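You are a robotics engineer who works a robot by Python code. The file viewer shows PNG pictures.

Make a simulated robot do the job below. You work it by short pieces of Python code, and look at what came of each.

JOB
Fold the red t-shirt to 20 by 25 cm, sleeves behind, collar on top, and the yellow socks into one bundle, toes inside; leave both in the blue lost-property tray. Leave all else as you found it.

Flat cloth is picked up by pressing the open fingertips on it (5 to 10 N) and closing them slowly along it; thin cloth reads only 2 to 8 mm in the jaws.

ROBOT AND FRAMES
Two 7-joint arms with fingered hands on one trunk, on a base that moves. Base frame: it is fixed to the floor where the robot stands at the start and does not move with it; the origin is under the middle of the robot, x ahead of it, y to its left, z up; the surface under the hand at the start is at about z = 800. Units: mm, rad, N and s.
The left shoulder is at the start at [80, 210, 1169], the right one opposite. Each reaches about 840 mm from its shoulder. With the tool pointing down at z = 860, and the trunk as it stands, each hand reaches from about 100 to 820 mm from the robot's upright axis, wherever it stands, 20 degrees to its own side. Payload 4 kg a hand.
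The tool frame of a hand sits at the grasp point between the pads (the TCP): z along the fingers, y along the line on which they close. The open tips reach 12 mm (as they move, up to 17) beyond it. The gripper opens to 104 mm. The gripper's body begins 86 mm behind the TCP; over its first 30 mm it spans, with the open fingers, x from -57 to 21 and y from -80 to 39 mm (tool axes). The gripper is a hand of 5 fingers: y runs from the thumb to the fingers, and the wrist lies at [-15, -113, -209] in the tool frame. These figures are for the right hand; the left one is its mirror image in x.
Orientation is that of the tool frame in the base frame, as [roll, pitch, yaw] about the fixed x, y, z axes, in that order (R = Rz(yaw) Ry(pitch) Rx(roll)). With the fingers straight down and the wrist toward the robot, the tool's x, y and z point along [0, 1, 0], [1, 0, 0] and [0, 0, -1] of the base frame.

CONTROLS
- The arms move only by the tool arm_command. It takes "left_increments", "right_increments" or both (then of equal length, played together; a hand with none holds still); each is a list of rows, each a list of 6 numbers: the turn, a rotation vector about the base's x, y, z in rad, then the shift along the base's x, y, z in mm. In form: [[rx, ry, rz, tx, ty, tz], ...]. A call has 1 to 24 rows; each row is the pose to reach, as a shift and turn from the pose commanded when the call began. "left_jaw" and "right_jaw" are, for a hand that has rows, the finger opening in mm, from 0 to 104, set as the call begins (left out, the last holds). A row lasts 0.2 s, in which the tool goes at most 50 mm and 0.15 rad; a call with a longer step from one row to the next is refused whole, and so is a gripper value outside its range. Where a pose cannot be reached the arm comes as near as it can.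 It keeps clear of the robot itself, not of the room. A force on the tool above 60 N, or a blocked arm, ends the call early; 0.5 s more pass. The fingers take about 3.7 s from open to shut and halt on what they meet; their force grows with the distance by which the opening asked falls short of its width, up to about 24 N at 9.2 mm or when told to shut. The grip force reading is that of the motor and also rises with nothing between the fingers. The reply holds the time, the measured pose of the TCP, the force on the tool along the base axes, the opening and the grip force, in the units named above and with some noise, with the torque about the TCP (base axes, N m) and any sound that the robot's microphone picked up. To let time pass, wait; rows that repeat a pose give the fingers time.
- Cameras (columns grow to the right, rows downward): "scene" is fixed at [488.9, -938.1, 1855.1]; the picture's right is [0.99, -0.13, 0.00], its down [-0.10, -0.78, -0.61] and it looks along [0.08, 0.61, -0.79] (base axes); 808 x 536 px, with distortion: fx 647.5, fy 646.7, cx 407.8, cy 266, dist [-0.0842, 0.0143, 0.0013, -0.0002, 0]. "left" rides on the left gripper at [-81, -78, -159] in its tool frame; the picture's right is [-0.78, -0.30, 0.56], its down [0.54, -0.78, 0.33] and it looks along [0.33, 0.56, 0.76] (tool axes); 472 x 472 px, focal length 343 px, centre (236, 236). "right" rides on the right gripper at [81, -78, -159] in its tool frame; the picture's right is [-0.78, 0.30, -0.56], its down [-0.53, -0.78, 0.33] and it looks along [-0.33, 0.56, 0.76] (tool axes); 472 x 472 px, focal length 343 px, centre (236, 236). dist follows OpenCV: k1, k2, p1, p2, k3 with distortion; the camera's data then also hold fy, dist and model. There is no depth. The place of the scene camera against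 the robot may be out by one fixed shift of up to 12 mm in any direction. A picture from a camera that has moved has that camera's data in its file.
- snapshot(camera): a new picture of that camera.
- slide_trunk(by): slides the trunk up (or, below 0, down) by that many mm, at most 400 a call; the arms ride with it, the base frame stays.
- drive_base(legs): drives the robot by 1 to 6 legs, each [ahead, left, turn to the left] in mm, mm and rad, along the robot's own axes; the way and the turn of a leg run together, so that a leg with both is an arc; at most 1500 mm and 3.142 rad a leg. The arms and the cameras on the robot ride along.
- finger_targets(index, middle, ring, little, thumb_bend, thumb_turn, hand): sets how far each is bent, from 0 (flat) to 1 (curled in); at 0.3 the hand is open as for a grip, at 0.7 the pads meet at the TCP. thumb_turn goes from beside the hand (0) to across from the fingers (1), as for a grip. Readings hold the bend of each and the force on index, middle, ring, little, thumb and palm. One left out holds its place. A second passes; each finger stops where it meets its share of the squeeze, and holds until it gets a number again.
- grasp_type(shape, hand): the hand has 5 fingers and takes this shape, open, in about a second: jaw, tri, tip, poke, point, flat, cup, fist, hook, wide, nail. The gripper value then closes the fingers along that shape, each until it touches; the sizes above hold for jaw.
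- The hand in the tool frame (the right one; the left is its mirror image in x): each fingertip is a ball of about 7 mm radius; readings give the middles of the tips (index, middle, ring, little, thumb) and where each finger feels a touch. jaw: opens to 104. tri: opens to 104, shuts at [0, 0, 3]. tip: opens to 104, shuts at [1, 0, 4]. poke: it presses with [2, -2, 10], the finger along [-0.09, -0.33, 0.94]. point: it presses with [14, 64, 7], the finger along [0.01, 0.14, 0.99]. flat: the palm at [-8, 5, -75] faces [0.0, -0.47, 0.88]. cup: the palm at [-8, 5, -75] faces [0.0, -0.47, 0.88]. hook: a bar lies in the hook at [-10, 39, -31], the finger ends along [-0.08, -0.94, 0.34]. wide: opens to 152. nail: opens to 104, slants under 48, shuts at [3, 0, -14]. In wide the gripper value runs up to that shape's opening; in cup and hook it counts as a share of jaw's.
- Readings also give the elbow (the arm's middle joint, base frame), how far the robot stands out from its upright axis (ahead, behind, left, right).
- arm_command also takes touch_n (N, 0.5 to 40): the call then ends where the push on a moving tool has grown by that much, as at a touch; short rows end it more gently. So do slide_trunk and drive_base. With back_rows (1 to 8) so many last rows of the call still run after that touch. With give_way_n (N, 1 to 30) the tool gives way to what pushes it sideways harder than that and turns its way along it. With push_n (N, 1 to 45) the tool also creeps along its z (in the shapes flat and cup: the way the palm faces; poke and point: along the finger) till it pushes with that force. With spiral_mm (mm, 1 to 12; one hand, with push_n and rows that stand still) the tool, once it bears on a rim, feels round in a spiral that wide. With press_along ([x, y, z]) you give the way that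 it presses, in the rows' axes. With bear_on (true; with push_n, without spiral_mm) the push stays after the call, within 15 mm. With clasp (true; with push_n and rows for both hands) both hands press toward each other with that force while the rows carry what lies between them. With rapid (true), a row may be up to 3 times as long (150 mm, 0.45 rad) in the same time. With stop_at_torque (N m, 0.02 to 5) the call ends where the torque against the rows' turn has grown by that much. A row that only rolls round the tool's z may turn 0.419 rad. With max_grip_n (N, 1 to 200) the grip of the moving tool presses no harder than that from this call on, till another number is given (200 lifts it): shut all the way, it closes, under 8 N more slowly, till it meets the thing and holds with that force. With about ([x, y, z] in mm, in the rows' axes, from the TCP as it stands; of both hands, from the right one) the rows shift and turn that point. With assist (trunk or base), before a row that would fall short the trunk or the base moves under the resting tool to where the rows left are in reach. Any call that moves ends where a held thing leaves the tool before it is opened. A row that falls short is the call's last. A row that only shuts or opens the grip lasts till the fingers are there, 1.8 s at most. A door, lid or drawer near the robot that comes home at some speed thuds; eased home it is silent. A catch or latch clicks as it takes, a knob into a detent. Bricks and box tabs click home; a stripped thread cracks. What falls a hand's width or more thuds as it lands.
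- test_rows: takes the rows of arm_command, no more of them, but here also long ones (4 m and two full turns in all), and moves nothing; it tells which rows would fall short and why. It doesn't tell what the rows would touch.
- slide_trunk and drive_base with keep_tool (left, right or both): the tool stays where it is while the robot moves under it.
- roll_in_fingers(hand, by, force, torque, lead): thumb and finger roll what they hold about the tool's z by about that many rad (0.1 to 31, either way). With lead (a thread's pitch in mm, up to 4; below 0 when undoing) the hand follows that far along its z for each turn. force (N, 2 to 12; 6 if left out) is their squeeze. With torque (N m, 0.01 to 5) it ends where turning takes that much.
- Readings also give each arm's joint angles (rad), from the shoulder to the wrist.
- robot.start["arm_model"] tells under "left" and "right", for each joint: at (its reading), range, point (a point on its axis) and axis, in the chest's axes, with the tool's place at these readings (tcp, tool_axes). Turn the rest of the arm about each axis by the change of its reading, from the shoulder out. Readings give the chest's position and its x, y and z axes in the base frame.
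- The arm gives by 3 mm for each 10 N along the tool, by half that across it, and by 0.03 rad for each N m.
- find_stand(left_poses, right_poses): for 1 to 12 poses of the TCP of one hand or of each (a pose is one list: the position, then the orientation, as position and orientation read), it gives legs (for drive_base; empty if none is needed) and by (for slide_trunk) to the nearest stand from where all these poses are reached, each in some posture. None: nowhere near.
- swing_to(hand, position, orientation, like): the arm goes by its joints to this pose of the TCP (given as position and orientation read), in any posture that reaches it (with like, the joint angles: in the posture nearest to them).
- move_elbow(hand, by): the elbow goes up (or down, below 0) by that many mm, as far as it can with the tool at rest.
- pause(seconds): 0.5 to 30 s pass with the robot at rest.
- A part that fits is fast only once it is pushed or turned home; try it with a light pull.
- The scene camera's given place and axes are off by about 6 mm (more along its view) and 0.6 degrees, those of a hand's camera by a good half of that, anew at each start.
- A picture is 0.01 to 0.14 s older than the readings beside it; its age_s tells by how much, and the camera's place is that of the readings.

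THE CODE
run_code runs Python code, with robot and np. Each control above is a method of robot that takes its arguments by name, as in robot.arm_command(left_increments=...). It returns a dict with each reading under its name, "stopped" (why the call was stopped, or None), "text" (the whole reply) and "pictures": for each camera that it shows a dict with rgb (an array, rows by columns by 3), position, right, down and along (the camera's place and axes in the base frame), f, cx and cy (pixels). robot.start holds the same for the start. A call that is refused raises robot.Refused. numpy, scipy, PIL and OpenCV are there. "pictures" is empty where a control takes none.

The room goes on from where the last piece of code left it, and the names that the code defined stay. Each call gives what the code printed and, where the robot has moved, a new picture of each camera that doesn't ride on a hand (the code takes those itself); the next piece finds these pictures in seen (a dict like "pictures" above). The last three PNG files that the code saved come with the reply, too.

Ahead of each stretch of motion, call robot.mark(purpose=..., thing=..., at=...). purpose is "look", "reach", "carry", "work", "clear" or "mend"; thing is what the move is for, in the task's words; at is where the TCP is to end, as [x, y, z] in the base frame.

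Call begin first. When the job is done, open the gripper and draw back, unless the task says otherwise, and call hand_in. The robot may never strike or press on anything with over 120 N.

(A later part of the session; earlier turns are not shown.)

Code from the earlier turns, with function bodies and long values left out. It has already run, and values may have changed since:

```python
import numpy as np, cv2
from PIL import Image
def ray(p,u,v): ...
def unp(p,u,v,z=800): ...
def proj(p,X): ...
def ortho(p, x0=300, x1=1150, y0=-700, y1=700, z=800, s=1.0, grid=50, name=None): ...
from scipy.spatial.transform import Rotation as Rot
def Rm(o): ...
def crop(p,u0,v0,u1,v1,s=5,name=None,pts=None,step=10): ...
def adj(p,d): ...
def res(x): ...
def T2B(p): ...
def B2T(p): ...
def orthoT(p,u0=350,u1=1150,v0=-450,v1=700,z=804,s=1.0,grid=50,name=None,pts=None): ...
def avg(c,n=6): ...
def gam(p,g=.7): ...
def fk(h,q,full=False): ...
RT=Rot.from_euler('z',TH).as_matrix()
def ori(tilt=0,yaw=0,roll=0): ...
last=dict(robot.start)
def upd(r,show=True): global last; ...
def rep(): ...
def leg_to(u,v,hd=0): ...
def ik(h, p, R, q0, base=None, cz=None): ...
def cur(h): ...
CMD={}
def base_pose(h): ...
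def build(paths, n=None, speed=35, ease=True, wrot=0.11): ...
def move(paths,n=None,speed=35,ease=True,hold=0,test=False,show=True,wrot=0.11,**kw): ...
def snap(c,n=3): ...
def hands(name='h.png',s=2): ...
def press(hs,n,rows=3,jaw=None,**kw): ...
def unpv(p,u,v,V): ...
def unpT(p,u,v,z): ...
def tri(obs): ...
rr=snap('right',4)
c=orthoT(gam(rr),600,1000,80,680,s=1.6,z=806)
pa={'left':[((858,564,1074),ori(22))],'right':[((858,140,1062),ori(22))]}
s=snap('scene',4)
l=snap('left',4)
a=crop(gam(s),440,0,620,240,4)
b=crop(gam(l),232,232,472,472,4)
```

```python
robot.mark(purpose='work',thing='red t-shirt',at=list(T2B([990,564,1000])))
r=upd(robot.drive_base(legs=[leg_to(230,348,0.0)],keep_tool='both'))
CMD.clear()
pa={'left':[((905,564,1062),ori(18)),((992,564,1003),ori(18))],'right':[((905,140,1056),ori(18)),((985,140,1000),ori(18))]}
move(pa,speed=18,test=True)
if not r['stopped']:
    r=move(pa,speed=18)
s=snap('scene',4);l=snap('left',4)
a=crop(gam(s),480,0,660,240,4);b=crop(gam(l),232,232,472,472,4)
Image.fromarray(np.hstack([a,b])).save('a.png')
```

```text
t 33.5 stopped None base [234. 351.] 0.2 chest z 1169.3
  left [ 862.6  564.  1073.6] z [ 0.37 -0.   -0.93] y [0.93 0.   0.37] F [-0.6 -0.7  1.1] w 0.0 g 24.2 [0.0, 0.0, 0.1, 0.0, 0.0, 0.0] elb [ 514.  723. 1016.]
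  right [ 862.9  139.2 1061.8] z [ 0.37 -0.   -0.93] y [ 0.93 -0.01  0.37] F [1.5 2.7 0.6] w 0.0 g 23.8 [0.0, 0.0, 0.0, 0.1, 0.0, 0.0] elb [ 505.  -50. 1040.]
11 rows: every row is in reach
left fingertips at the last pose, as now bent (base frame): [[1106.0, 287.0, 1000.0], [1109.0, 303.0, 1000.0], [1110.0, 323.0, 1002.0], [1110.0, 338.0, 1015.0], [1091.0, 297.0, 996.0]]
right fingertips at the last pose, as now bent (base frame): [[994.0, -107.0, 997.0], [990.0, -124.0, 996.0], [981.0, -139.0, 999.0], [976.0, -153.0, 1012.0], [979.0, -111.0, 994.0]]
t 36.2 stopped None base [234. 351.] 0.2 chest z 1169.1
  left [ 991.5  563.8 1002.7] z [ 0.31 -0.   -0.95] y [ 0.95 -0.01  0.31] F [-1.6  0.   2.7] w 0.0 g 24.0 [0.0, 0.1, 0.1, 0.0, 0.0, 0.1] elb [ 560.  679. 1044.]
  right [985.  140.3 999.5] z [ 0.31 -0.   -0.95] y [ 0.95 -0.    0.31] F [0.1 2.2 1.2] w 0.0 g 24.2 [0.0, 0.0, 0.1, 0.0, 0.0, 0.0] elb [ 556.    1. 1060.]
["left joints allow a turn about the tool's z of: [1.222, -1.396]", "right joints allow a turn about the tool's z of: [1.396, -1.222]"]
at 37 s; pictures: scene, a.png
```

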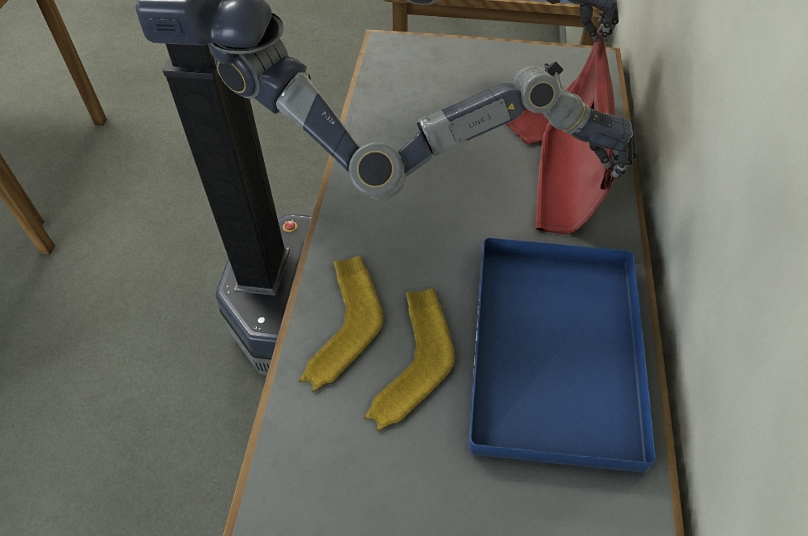

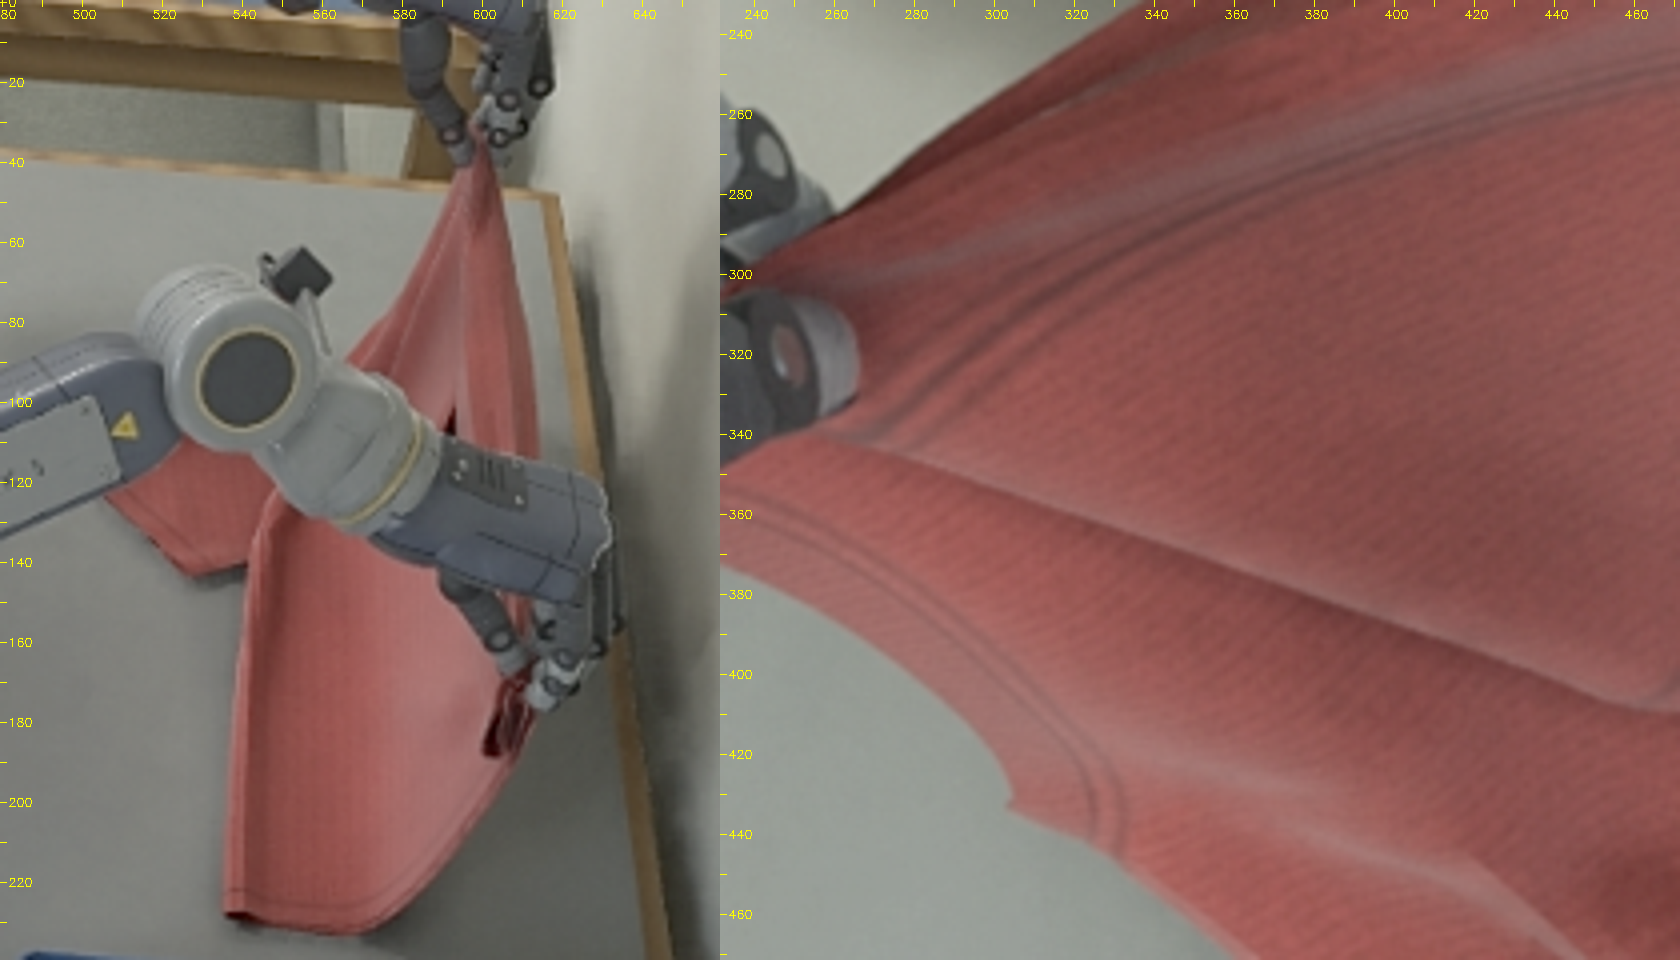

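```python
for u,v in((535,229),(541,141),(528,144),(505,122),(567,233)): print((u,v),unpT(s,u,v,806).round())
robot.mark(purpose='work',thing='red t-shirt',at=list(T2B([790,564,828])))
pa={'left':[((990,564,978),ori(19)),((868,563,888),ori(29))],'right':[((980,140,976),ori(19)),((850,141,886),ori(29))]}
move(pa,speed=18,test=True)
r=move(pa,speed=18)
hands()
s=snap('scene',4)
crop(gam(s),440,20,660,260,4,'a.png')
```

```text
(535, 229) [866. 125. 806.]
(541, 141) [880. 405. 806.]
(528, 144) [849. 390. 806.]
(505, 122) [792. 463. 806.]
(567, 233) [933. 123. 806.]
13 rows: every row is in reach
left fingertips at the last pose, as now bent (base frame): [[986.0, 318.0, 886.0], [989.0, 333.0, 886.0], [990.0, 353.0, 888.0], [988.0, 369.0, 899.0], [973.0, 327.0, 879.0]]
right fingertips at the last pose, as now bent (base frame): [[864.0, -72.0, 884.0], [860.0, -90.0, 884.0], [851.0, -104.0, 885.0], [843.0, -117.0, 897.0], [850.0, -77.0, 878.0]]
t 40.0 stopped None base [234. 351.] 0.2 chest z 1169.5
  left [867.5 562.2 888.8] z [ 0.49 -0.01 -0.87] y [ 0.87 -0.    0.49] F [-0.1  0.2  1.9] w 0.0 g 24.9 [0.0, 0.1, 0.1, 0.0, 0.0, 0.1] elb [400. 665. 902.]
  right [849.8 141.5 886.4] z [ 0.49 -0.   -0.87] y [ 0.87 -0.    0.49] F [1.4 1.6 1.1] w 0.0 g 23.9 [0.0, 0.1, 0.0, 0.0, 0.1, 0.0] elb [392.   4. 914.]
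["left joints allow a turn about the tool's z of: [3.491, -3.142]", "right joints allow a turn about the tool's z of: [3.142, -0.698]"]
at 40 s; pictures: scene, h.png, a.png
```

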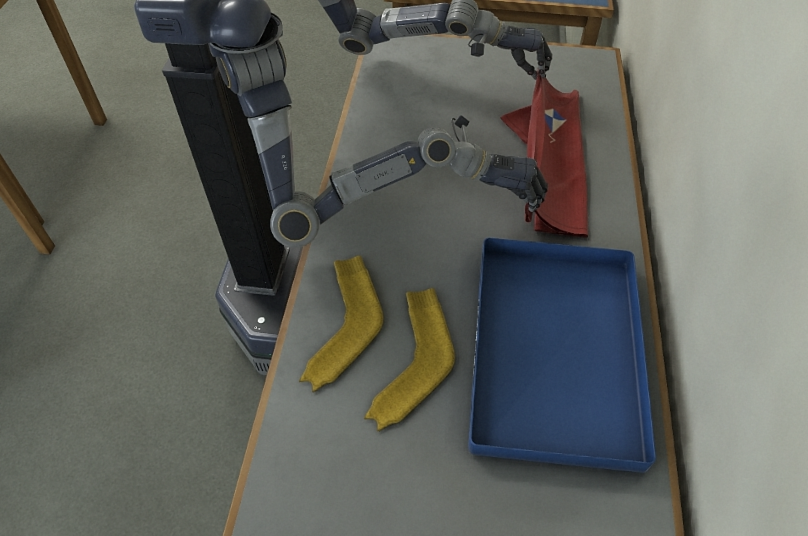

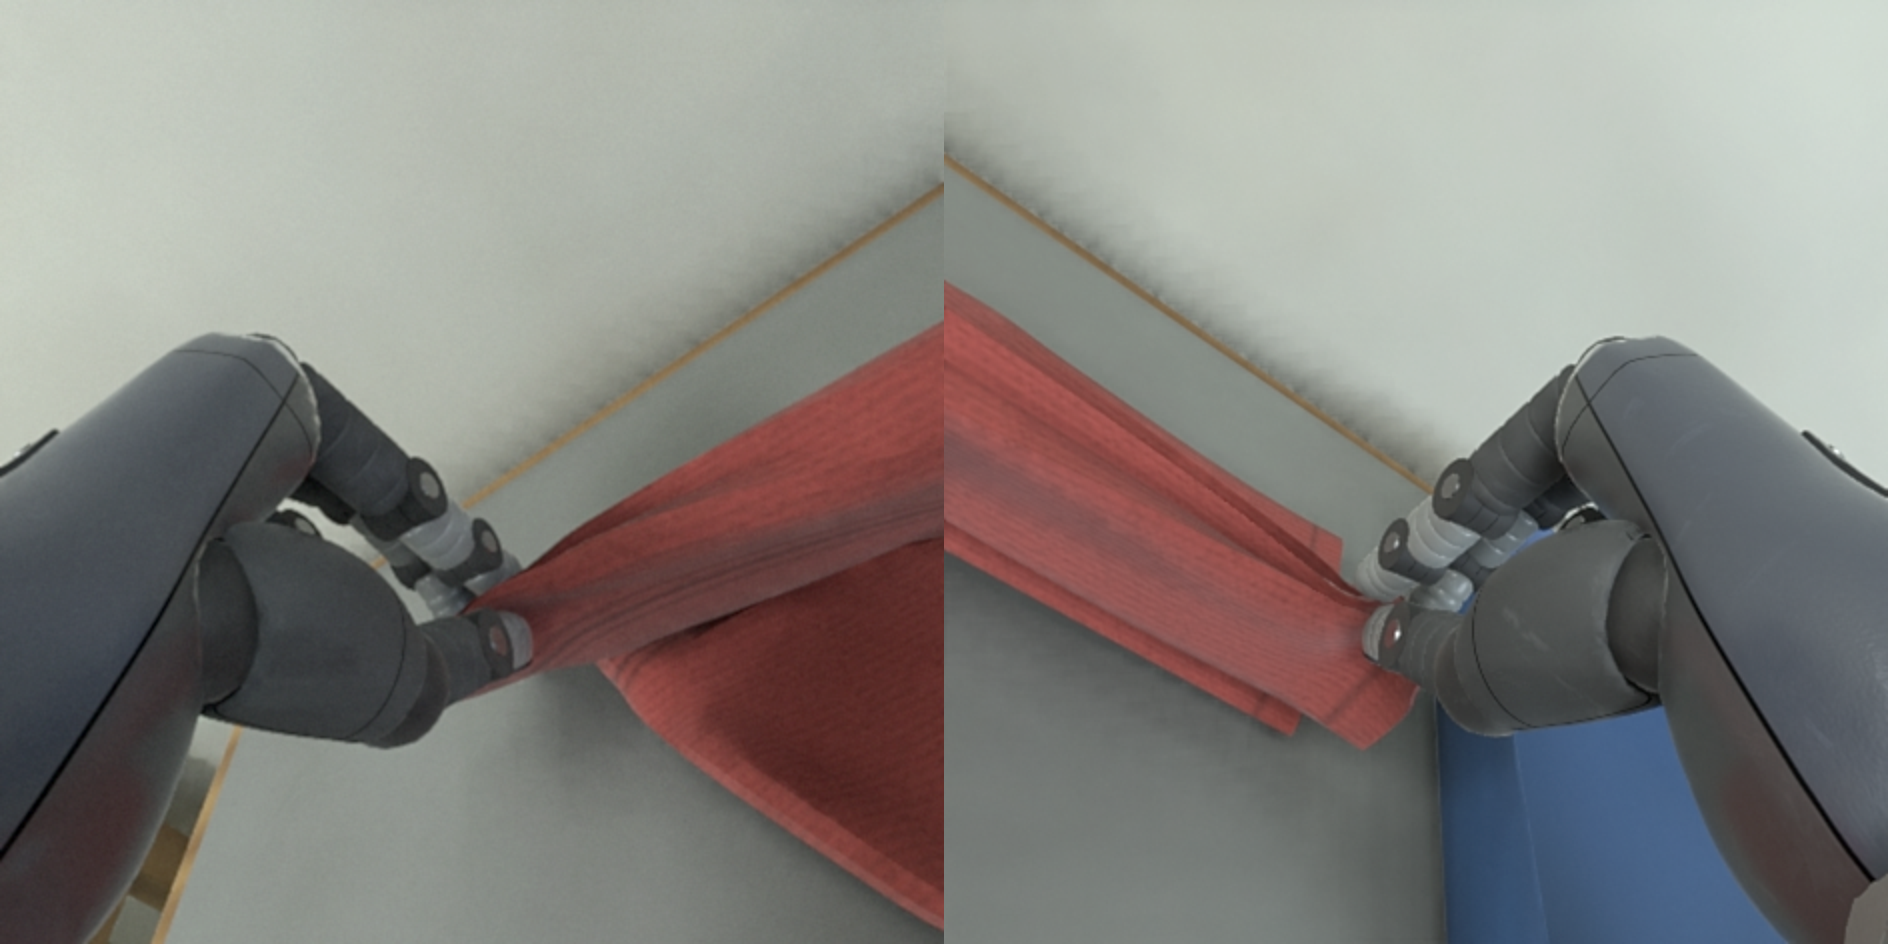

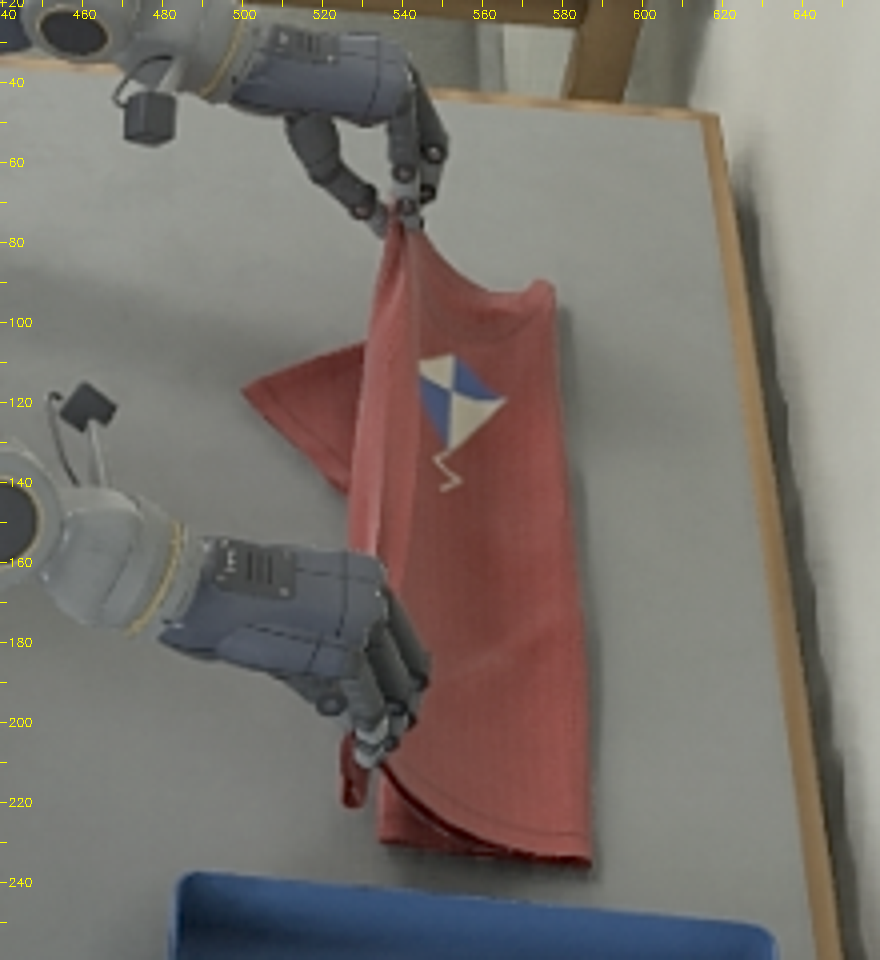

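```python
for u,v in((500,117),(534,230),(587,236),(578,92),(582,160)): print((u,v),unpT(s,u,v,808).round())
pa={'left':[((822,563,856),ori(33)),((786,563,832),ori(35))],'right':[((808,141,852),ori(33)),((776,141,830),ori(35))]}
move(pa,speed=14,test=True)
r=move(pa,speed=14)
hands()
s=snap('scene',4)
a=crop(gam(s),440,20,660,260,4);b=orthoT(gam(s),650,1100,60,660,z=812,s=1.6)
Image.fromarray(np.hstack([a,b])).save('a.png')
```

```text
(500, 117) [779. 478. 808.]
(534, 230) [863. 121. 808.]
(587, 236) [974. 118. 808.]
(578, 92) [976. 603. 808.]
(582, 160) [974. 349. 808.]
10 rows: every row is in reach
left fingertips at the last pose, as now bent (base frame): [[907.0, 338.0, 831.0], [910.0, 354.0, 830.0], [910.0, 374.0, 832.0], [908.0, 390.0, 843.0], [895.0, 348.0, 822.0]]
right fingertips at the last pose, as now bent (base frame): [[792.0, -53.0, 828.0], [789.0, -71.0, 828.0], [780.0, -85.0, 829.0], [770.0, -98.0, 841.0], [779.0, -58.0, 822.0]]
t 42.7 stopped None base [234. 351.] 0.2 chest z 1169.8
  left [785.  563.  832.2] z [ 0.57 -0.   -0.82] y [ 0.82 -0.    0.57] F [-1.1  0.2  0.5] w 0.0 g 23.9 [0.1, 0.1, 0.1, 0.0, 0.1, 0.0] elb [281. 535. 872.]
  right [774.8 140.8 830.6] z [ 0.57 -0.   -0.82] y [0.82 0.   0.57] F [ 1.6  2.1 -0.6] w 0.0 g 24.1 [0.0, 0.1, 0.0, 0.0, 0.0, 0.1] elb [274.  57. 884.]
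["left joints allow a turn about the tool's z of: [5.061, -1.047]", "right joints allow a turn about the tool's z of: [1.396, -1.571]"]
at 43 s; pictures: scene, h.png, a.png
```

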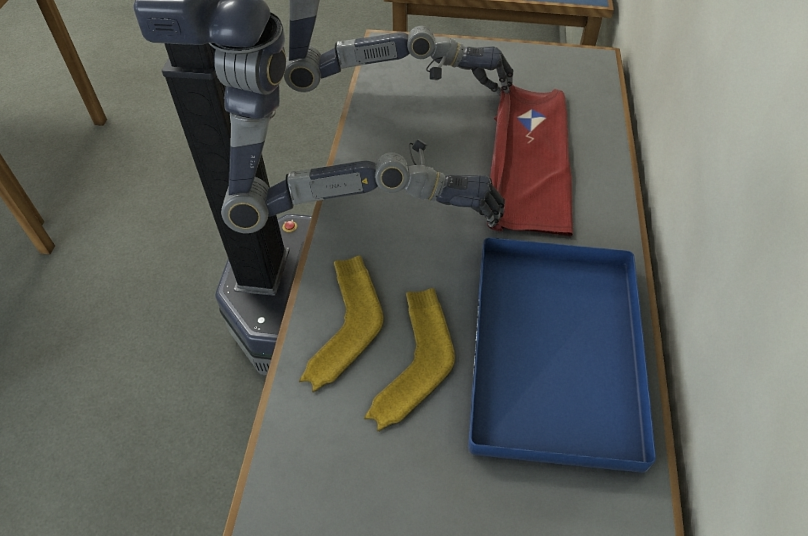

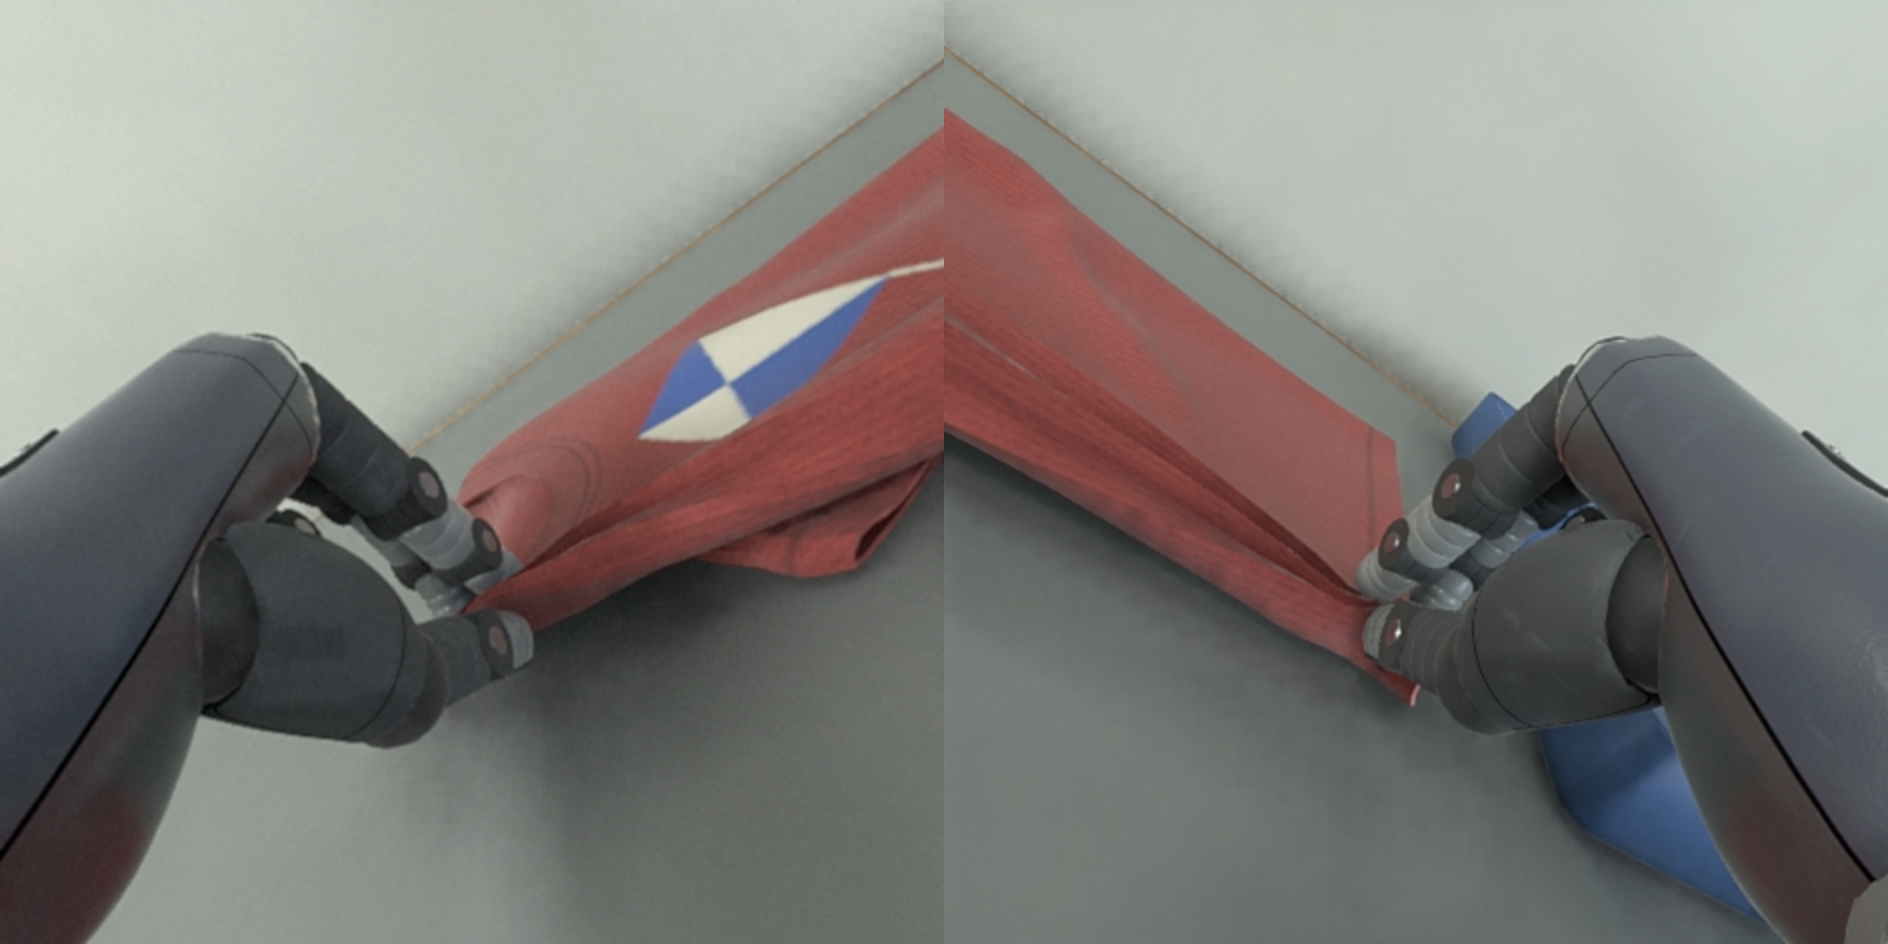

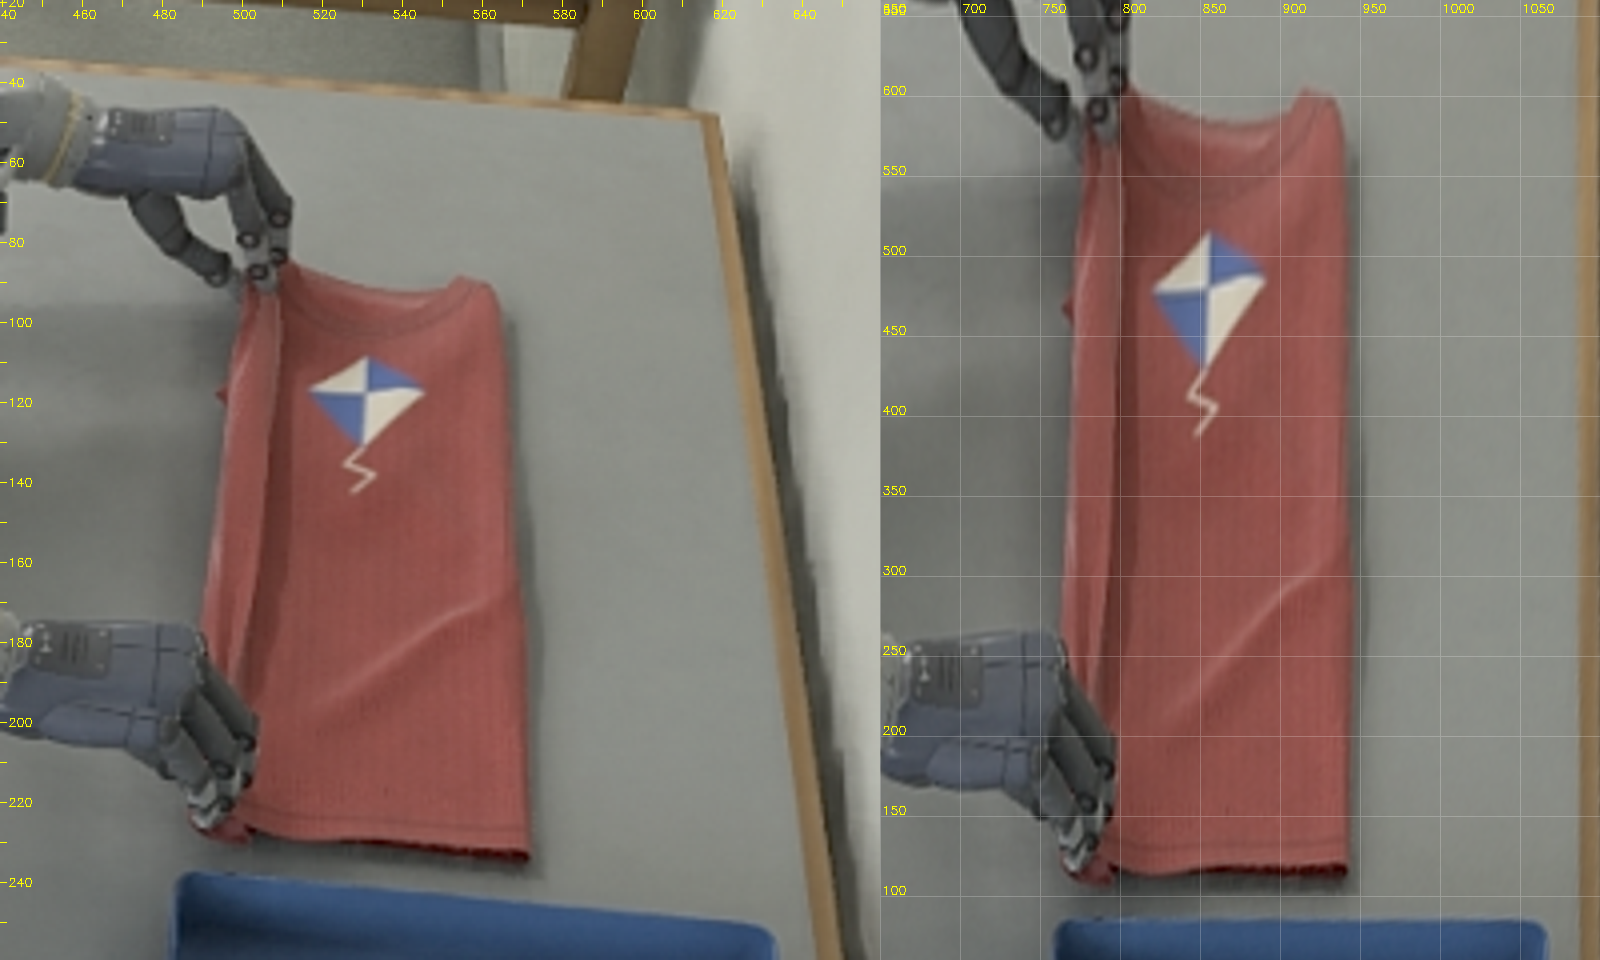

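```python
robot.mark(purpose='clear',thing='red t-shirt',at=list(T2B([715,563,890])))
pa={'left':[((783,563,831),None)],'right':[((773,141,830),None)]}
r=move(pa,n=5,ease=False,left_jaw=30,right_jaw=30,show=False)
pa={'left':[((745,563,838),None),((715,563,895),ori(28))],'right':[((735,141,837),None),((710,141,895),ori(28))]}
r=move(pa,speed=16)
hands()
s=snap('scene',4)
a=crop(gam(s),440,20,660,260,4);b=orthoT(gam(s),650,1100,60,660,z=812,s=1.6)
Image.fromarray(np.hstack([a,b])).save('a.png')
```

```text
["left joints allow a turn about the tool's z of: [5.061, -0.873]", "right joints allow a turn about the tool's z of: [1.396, -1.745]"]
t 47.2 stopped None base [234. 351.] 0.2 chest z 1169.9
  left [714.2 562.9 895.7] z [ 0.47  0.   -0.88] y [0.88 0.   0.47] F [-1.3  0.3  1.3] w 30.5 g 0.1 [0.1, 0.0, 0.0, 0.0, 0.0, 0.0] elb [265. 490. 882.]
  right [708.9 141.1 895.3] z [ 0.47 -0.   -0.88] y [ 0.88 -0.    0.47] F [ 0.6  0.2 -0.2] w 31.9 g 0.1 [0.0, 0.0, 0.1, 0.0, 0.0, 0.1] elb [300. -80. 967.]
["left joints allow a turn about the tool's z of: [4.887, -1.745]", "right joints allow a turn about the tool's z of: [0.698, -1.047]"]
at 47 s; pictures: scene, h.png, a.png
```

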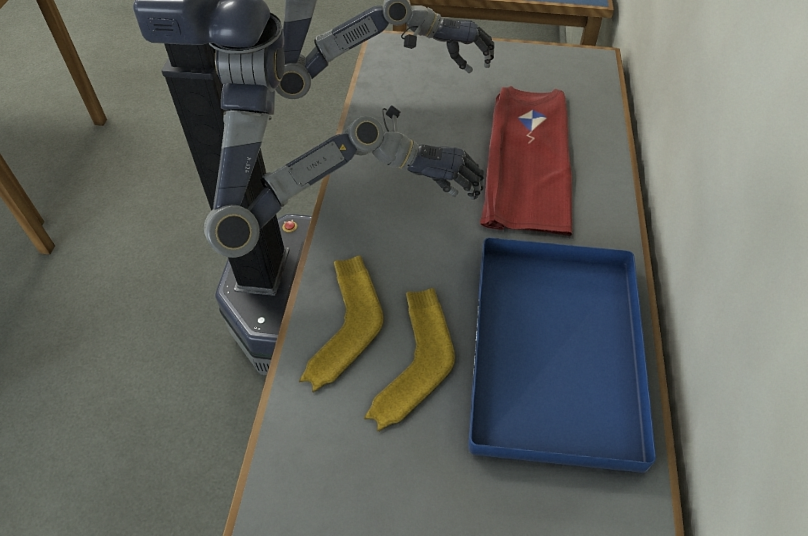

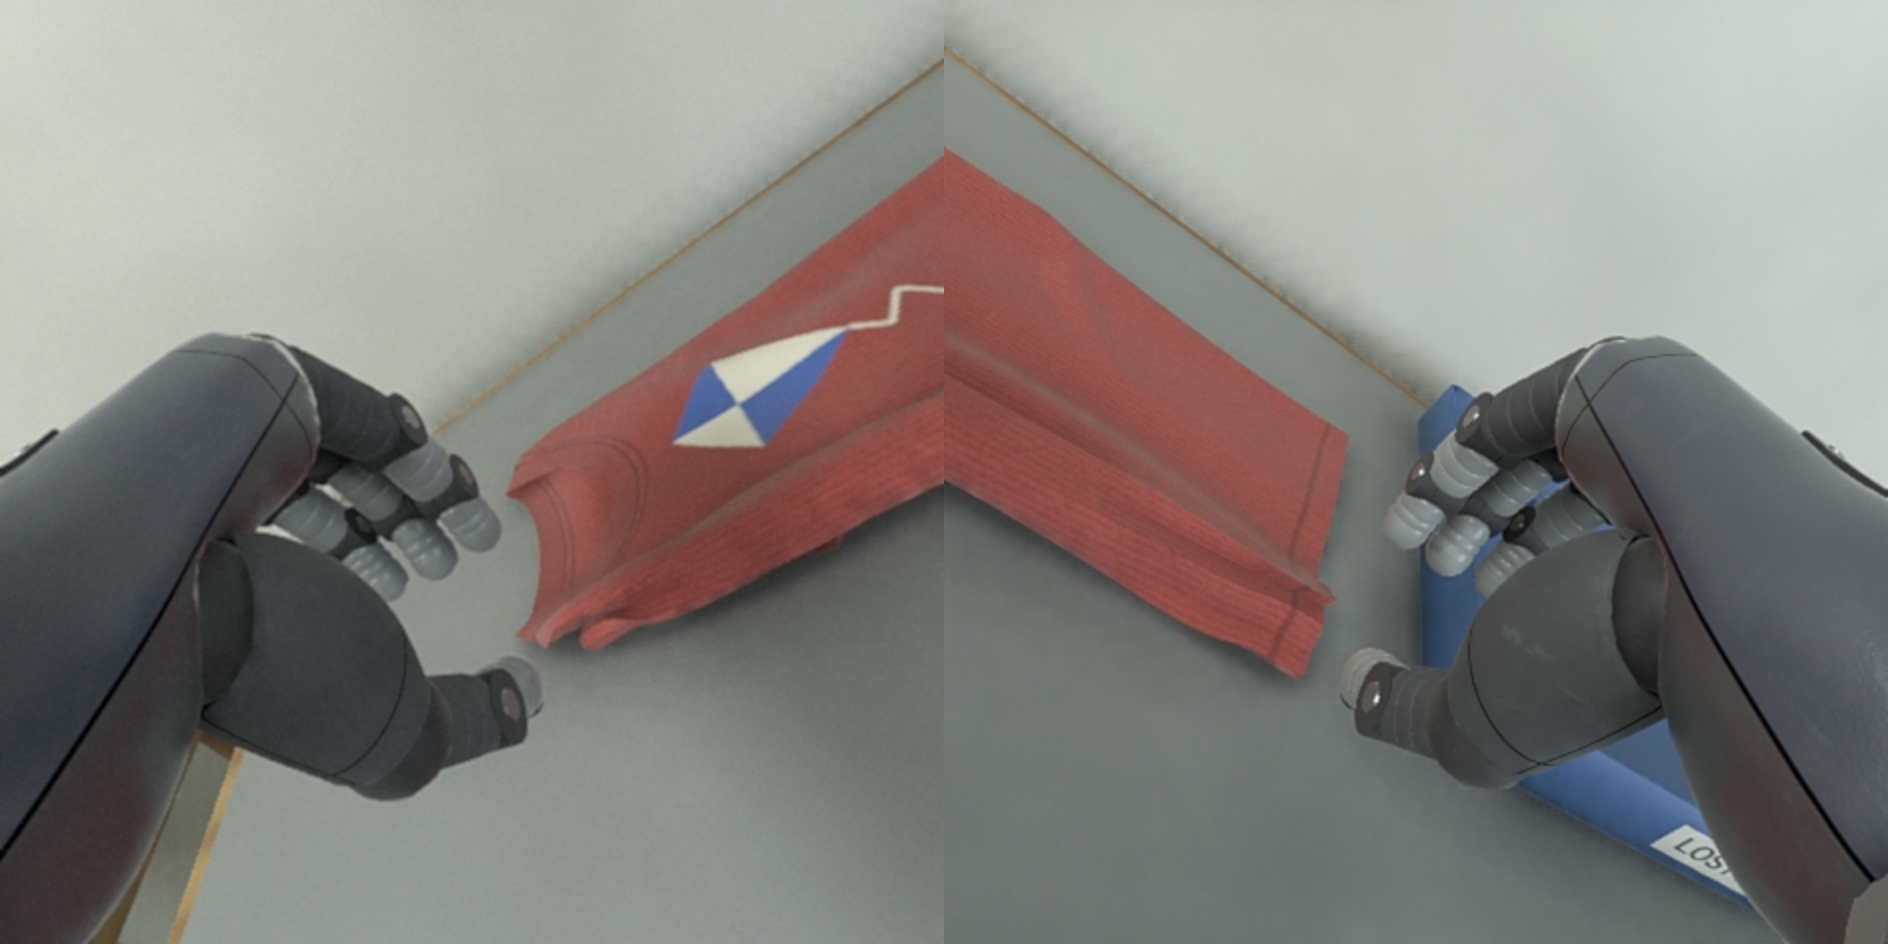

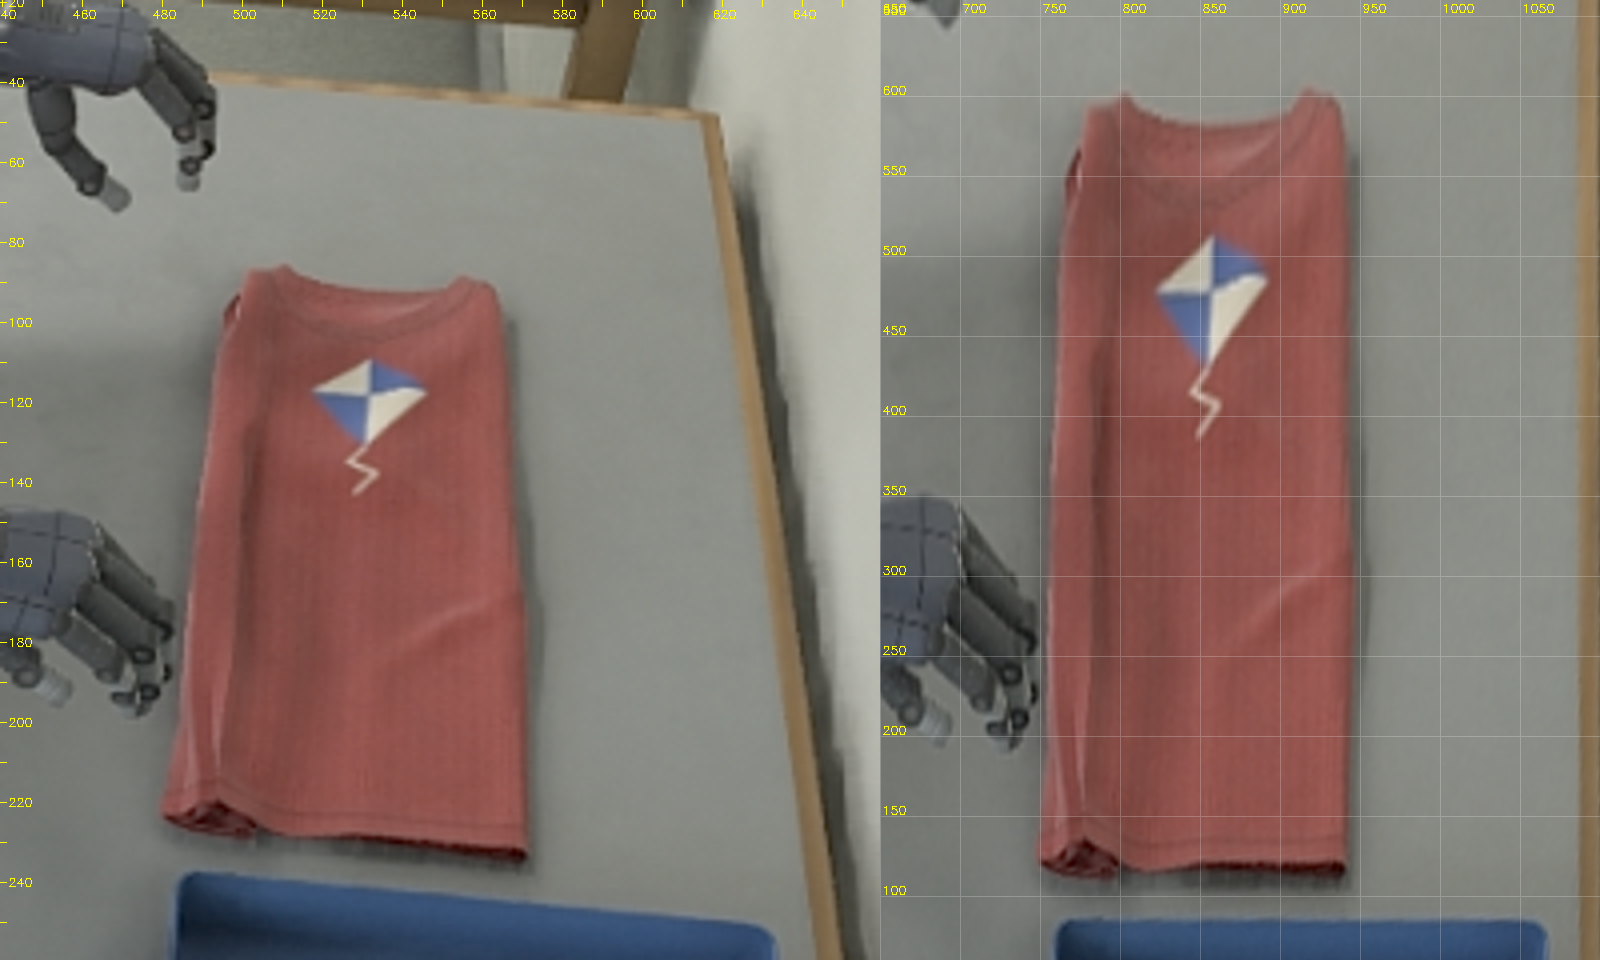

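```python
def oriV(yaw,lean=0):
    # yaw about vertical, then lean: fingers point toward +v by lean degrees
    return RT@Rot.from_euler('x',lean,degrees=True).as_matrix()@RT.T@ori(0,yaw)
print((RT.T@oriV(90,30)).round(2))
def chain(h,seq,q=None,pr=True):
    q=np.array(last[h+'_joint angles']) if q is None else q
    for base,cz,p,R in seq:
        for _ in range(2): q,e,el=ik(h,p,R,q,base,cz)
        if pr: print(' ',h,base,p,q.round(2),'err',round(e,1),'elb',el.round())
    return q
for far in('left','right'):
  for b2,b3 in(((310,400,0),(350,-130,0)),):
    print('far',far)
    for h,yw in(('left',-90),('right',90)):
        u=913 if h==far else 783
        chain(h,[(b2,1169,(u,343,880),oriV(yw/2)),(b2,1169,(u,343,820),oriV(yw)),(b2,1169,(u+20,470,1050),oriV(yw)),(b3,1169,(u+42,0,1000),oriV(yw,10)),(b3,1169,(u+42,-195,835),oriV(yw,30))])
```

```text
[[-1.    0.   -0.  ]
 [ 0.    0.87  0.5 ]
 [ 0.    0.5  -0.87]]
far left
  left (310, 400, 0) (913, 343, 880) [-0.02  0.98 -0.73  1.07  0.69 -1.21 -0.12] err 0.0 elb [628. 619. 990.]
  left (310, 400, 0) (913, 343, 820) [-0.18  1.15 -0.51  0.4   1.08 -1.3  -1.31] err 0.0 elb [ 651.  573. 1030.]
  left (310, 400, 0) (933, 470, 1050) [ 0.07  1.49 -0.45  0.53  1.14 -1.78 -1.2 ] err 0.0 elb [ 683.  639. 1128.]
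  left (350, -130, 0) (955, 0, 1000) [ 0.18  1.36 -0.54  0.73  1.06 -1.85 -1.2 ] err 0.0 elb [ 710.  142. 1090.]
  left (350, -130, 0) (955, -195, 835) [-0.45  1.38 -0.74  0.08  0.84 -1.33 -1.09] err 13.9 elb [ 696.  -34. 1098.]
  right (310, 400, 0) (783, 343, 880) [ 0.75  1.15 -1.55  1.8   1.01 -1.06  0.27] err 0.0 elb [ 574.  -11. 1048.]
  right (310, 400, 0) (783, 343, 820) [ 0.63  1.01 -1.41  1.39  1.51 -1.21 -0.96] err 0.0 elb [ 579.   25. 1007.]
  right (310, 400, 0) (803, 470, 1050) [ 0.19  1.52 -1.16  1.21  1.72 -1.39 -0.56] err 0.0 elb [ 677.  115. 1148.]
  right (350, -130, 0) (825, 0, 1000) [ 0.16  1.34 -1.19  1.29  1.65 -1.15 -0.56] err 0.0 elb [ 711. -403. 1094.]
  right (350, -130, 0) (825, -195, 835) [ 0.77  0.73 -1.14  1.23  1.8  -1.34 -1.46] err 0.0 elb [ 553. -487.  940.]
far right
  left (310, 400, 0) (783, 343, 880) [ 0.11  0.71 -0.87  1.64  0.51 -1.42  0.13] err 0.0 elb [569. 647. 933.]
  left (310, 400, 0) (783, 343, 820) [ 0.1   0.75 -0.79  1.26  1.02 -1.39 -0.88] err 0.0 elb [580. 644. 941.]
  left (310, 400, 0) (803, 470, 1050) [ 0.29  1.19 -0.57  1.36  1.34 -1.91 -0.73] err 0.0 elb [ 645.  698. 1042.]
  left (350, -130, 0) (825, 0, 1000) [ 0.45  1.12 -0.72  1.48  1.31 -1.96 -0.79] err 0.0 elb [ 659.  208. 1026.]
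  left (350, -130, 0) (825, -195, 835) [-0.17  1.09 -1.03  0.99  0.94 -1.6  -0.59] err 0.0 elb [ 688.   53. 1022.]
  right (310, 400, 0) (913, 343, 880) [ 0.47  1.18 -1.31  1.23  1.18 -1.03 -0.12] err 0.0 elb [ 624.   50. 1050.]
  right (310, 400, 0) (913, 343, 820) [ 0.2   1.16 -1.07  0.61  1.57 -1.31 -1.35] err 0.0 elb [ 649.  118. 1040.]
  right (310, 400, 0) (933, 470, 1050) [-0.19  1.66 -1.01  0.22  1.63 -1.52 -1.14] err 0.0 elb [ 684.  231. 1187.]
  right (350, -130, 0) (955, 0, 1000) [-0.16  1.47 -0.95  0.45  1.68 -1.32 -1.08] err 0.0 elb [ 723. -309. 1127.]
  right (350, -130, 0) (955, -195, 835) [ 0.23  1.08 -0.76  0.33  1.86 -1.47 -1.79] err 0.0 elb [ 675. -412. 1015.]
at 47 s; pictures: none, as the robot has not moved
```

```python
for z in(250,300,350): print(z,[unpT(s,u,v,z).round()[:2] for u,v in((238,288),(275,292),(290,245))])
print('chest front?',[unpv(s,u,v,280).round() for u,v in((275,292),(235,95))])
for b2,b3 in(((335,350,-8),(365,-190,-8)),((345,350,-12),(365,-190,-12))):
    for h,yw,u in(('left',-88,917),('right',88,781)):
        chain(h,[(b2,1169,(u,343,880),oriV(yw/2)),(b2,1169,(u,343,820),oriV(yw)),(b2,1169,(u+10,400,1060),oriV(yw)),(b3,1169,(u+40,-20,980),oriV(yw,10)),(b3,1169,(u+40,-195,835),oriV(yw,30))])
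    print()
```

```text
250 [array([ 53., 269.]), array([170., 268.]), array([173., 453.])]
300 [array([ 74., 236.]), array([187., 235.]), array([190., 414.])]
350 [array([ 95., 203.]), array([204., 202.]), array([207., 375.])]
chest front? [array([164., 280., 232.]), array([203., 280., 979.])]
  left (335, 350, -8) (917, 343, 880) [ 0.34  0.8  -0.77  1.42  0.66 -1.35 -0.11] err 0.0 elb [640. 603. 951.]
  left (335, 350, -8) (917, 343, 820) [ 0.26  0.9  -0.67  0.95  1.09 -1.42 -1.12] err 0.0 elb [663. 586. 971.]
  left (335, 350, -8) (927, 400, 1060) [ 0.32  1.34 -0.54  0.99  1.26 -1.84 -0.9 ] err 0.0 elb [ 722.  610. 1084.]
  left (365, -190, -8) (957, -20, 980) [ 0.54  1.22 -0.64  1.04  1.17 -1.89 -1.12] err 0.0 elb [ 720.  125. 1050.]
  left (365, -190, -8) (957, -195, 835) [ 0.02  1.15 -0.89  0.72  0.88 -1.55 -0.89] err 0.0 elb [ 740.   -8. 1037.]
  right (335, 350, -8) (781, 343, 880) [ 0.4   1.17 -1.53  1.73  0.92 -1.07  0.45] err 0.0 elb [ 609.  -28. 1053.]
  right (335, 350, -8) (781, 343, 820) [ 0.33  1.01 -1.38  1.35  1.44 -1.14 -0.82] err 0.0 elb [ 598.    0. 1007.]
  right (335, 350, -8) (791, 400, 1060) [ 0.09  1.51 -1.12  1.28  1.69 -1.42 -0.5 ] err 0.0 elb [ 669.   47. 1144.]
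  right (365, -190, -8) (821, -20, 980) [-0.14  1.32 -1.18  1.14  1.58 -1.09 -0.55] err 0.0 elb [ 701. -428. 1089.]
  right (365, -190, -8) (821, -195, 835) [ 0.44  0.71 -1.09  1.22  1.75 -1.19 -1.36] err 0.0 elb [ 561. -527.  937.]

  left (345, 350, -12) (917, 343, 880) [ 0.46  0.74 -0.79  1.53  0.63 -1.4  -0.1 ] err 0.0 elb [647. 601. 939.]
  left (345, 350, -12) (917, 343, 820) [ 0.39  0.83 -0.71  1.09  1.08 -1.45 -1.07] err 0.0 elb [669. 591. 955.]
  left (345, 350, -12) (927, 400, 1060) [ 0.44  1.29 -0.54  1.13  1.29 -1.87 -0.83] err 0.0 elb [ 738.  615. 1069.]
  left (365, -190, -12) (957, -20, 980) [ 0.65  1.19 -0.65  1.11  1.19 -1.91 -1.1 ] err 0.0 elb [ 725.  127. 1043.]
  left (365, -190, -12) (957, -195, 835) [ 0.15  1.11 -0.92  0.83  0.88 -1.59 -0.84] err 0.0 elb [ 749.   -1. 1027.]
  right (345, 350, -12) (781, 343, 880) [ 0.31  1.18 -1.53  1.71  0.92 -1.07  0.44] err 0.0 elb [ 607.  -27. 1054.]
  right (345, 350, -12) (781, 343, 820) [ 0.24  1.01 -1.37  1.32  1.45 -1.14 -0.83] err 0.0 elb [ 596.    2. 1008.]
  right (345, 350, -12) (791, 400, 1060) [ 0.    1.52 -1.11  1.24  1.69 -1.42 -0.51] err 0.0 elb [ 665.   49. 1145.]
  right (365, -190, -12) (821, -20, 980) [-0.24  1.33 -1.16  1.06  1.6  -1.1  -0.61] err 0.0 elb [ 687. -421. 1092.]
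  right (365, -190, -12) (821, -195, 835) [ 0.31  0.75 -1.05  1.14  1.77 -1.19 -1.38] err 0.0 elb [ 559. -523.  943.]
at 47 s; pictures: none, as the robot has not moved
```

```python
robot.mark(purpose='reach',thing='red t-shirt',at=list(T2B([917,343,822])))
r=upd(robot.drive_base(legs=[leg_to(338,350,-10)]));CMD.clear()
pa={'left':[((905,385,900),oriV(-65)),((917,343,862),oriV(-90))],'right':[((775,270,900),oriV(60)),((781,343,862),oriV(90))]}
move(pa,speed=30,test=True,wrot=.125)
```

```text
t 49.0 stopped None base [337. 349.] -10.3 chest z 1170.0
  left [848.  469.7 895.5] z [ 0.46 -0.09 -0.88] y [ 0.87 -0.16  0.47] F [-1.  -1.2  4. ] w 30.5 g 0.1 [0.1, 0.1, 0.1, 0.1, 0.1, 0.0] elb [395. 481. 881.]
  right [766.9  56.2 895.8] z [ 0.46 -0.09 -0.88] y [ 0.87 -0.16  0.47] F [0.3 0.7 0. ] w 31.9 g 0.1 [0.0, 0.0, 0.0, 0.0, 0.0, 0.0] elb [324. -87. 967.]
17 rows: every row is in reach
left fingertips at the last pose, as now bent (base frame): [[963.0, 81.0, 857.0], [979.0, 77.0, 857.0], [996.0, 72.0, 861.0], [1010.0, 66.0, 873.0], [980.0, 123.0, 858.0]]
right fingertips at the last pose, as now bent (base frame): [[843.0, 158.0, 857.0], [859.0, 155.0, 857.0], [875.0, 150.0, 861.0], [891.0, 148.0, 873.0], [837.0, 113.0, 858.0]]
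at 49 s; pictures: scene
```

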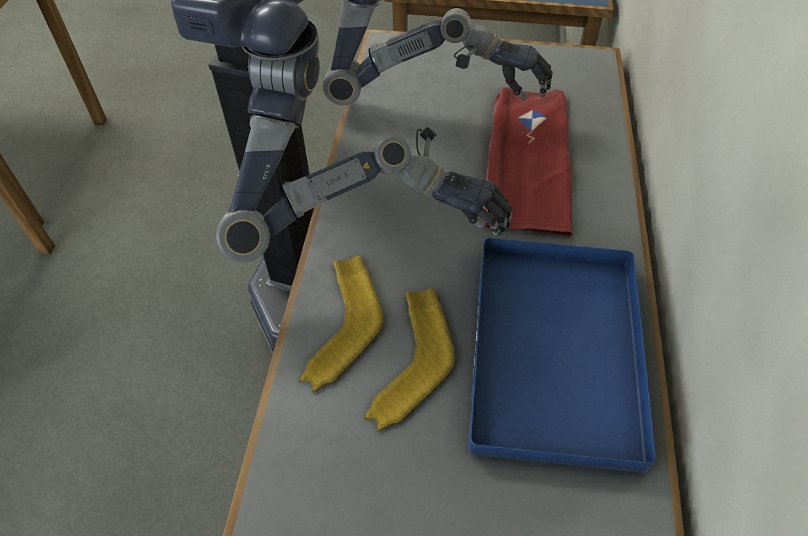

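```python
r=move(pa,speed=30,wrot=.125,left_jaw=56,right_jaw=56)
hands()
s=snap('scene',4);l=snap('left');rr=snap('right')
a=orthoT(gam(l),700,1000,90,640,s=1.8,z=812,pts=[(917,343),(781,343)]);b=orthoT(gam(rr),700,1000,90,640,s=1.8,z=812,pts=[(917,343),(781,343)])
Image.fromarray(np.hstack([a,b])).save('a.png')
```

```text
t 52.9 stopped None base [337. 349.] -10.3 chest z 1169.8
  left [917.8 343.7 861. ] z [-0. -0. -1.] y [-0. -1.  0.] F [-0.5  1.6  2.1] w 55.2 g 0.0 [0.1, 0.0, 0.0, 0.0, 0.0, 0.1] elb [ 689.  624. 1002.]
  right [781.9 343.8 862.1] z [ 0.  0. -1.] y [-0.  1.  0.] F [0.2 0.1 0.6] w 55.2 g 0.0 [0.0, 0.1, 0.0, 0.0, 0.1, 0.0] elb [ 631.  -21. 1104.]
["left joints allow a turn about the tool's z of: [1.047, -1.745]", "right joints allow a turn about the tool's z of: [3.316, -1.745]"]
at 53 s; pictures: scene, h.png, a.png
```

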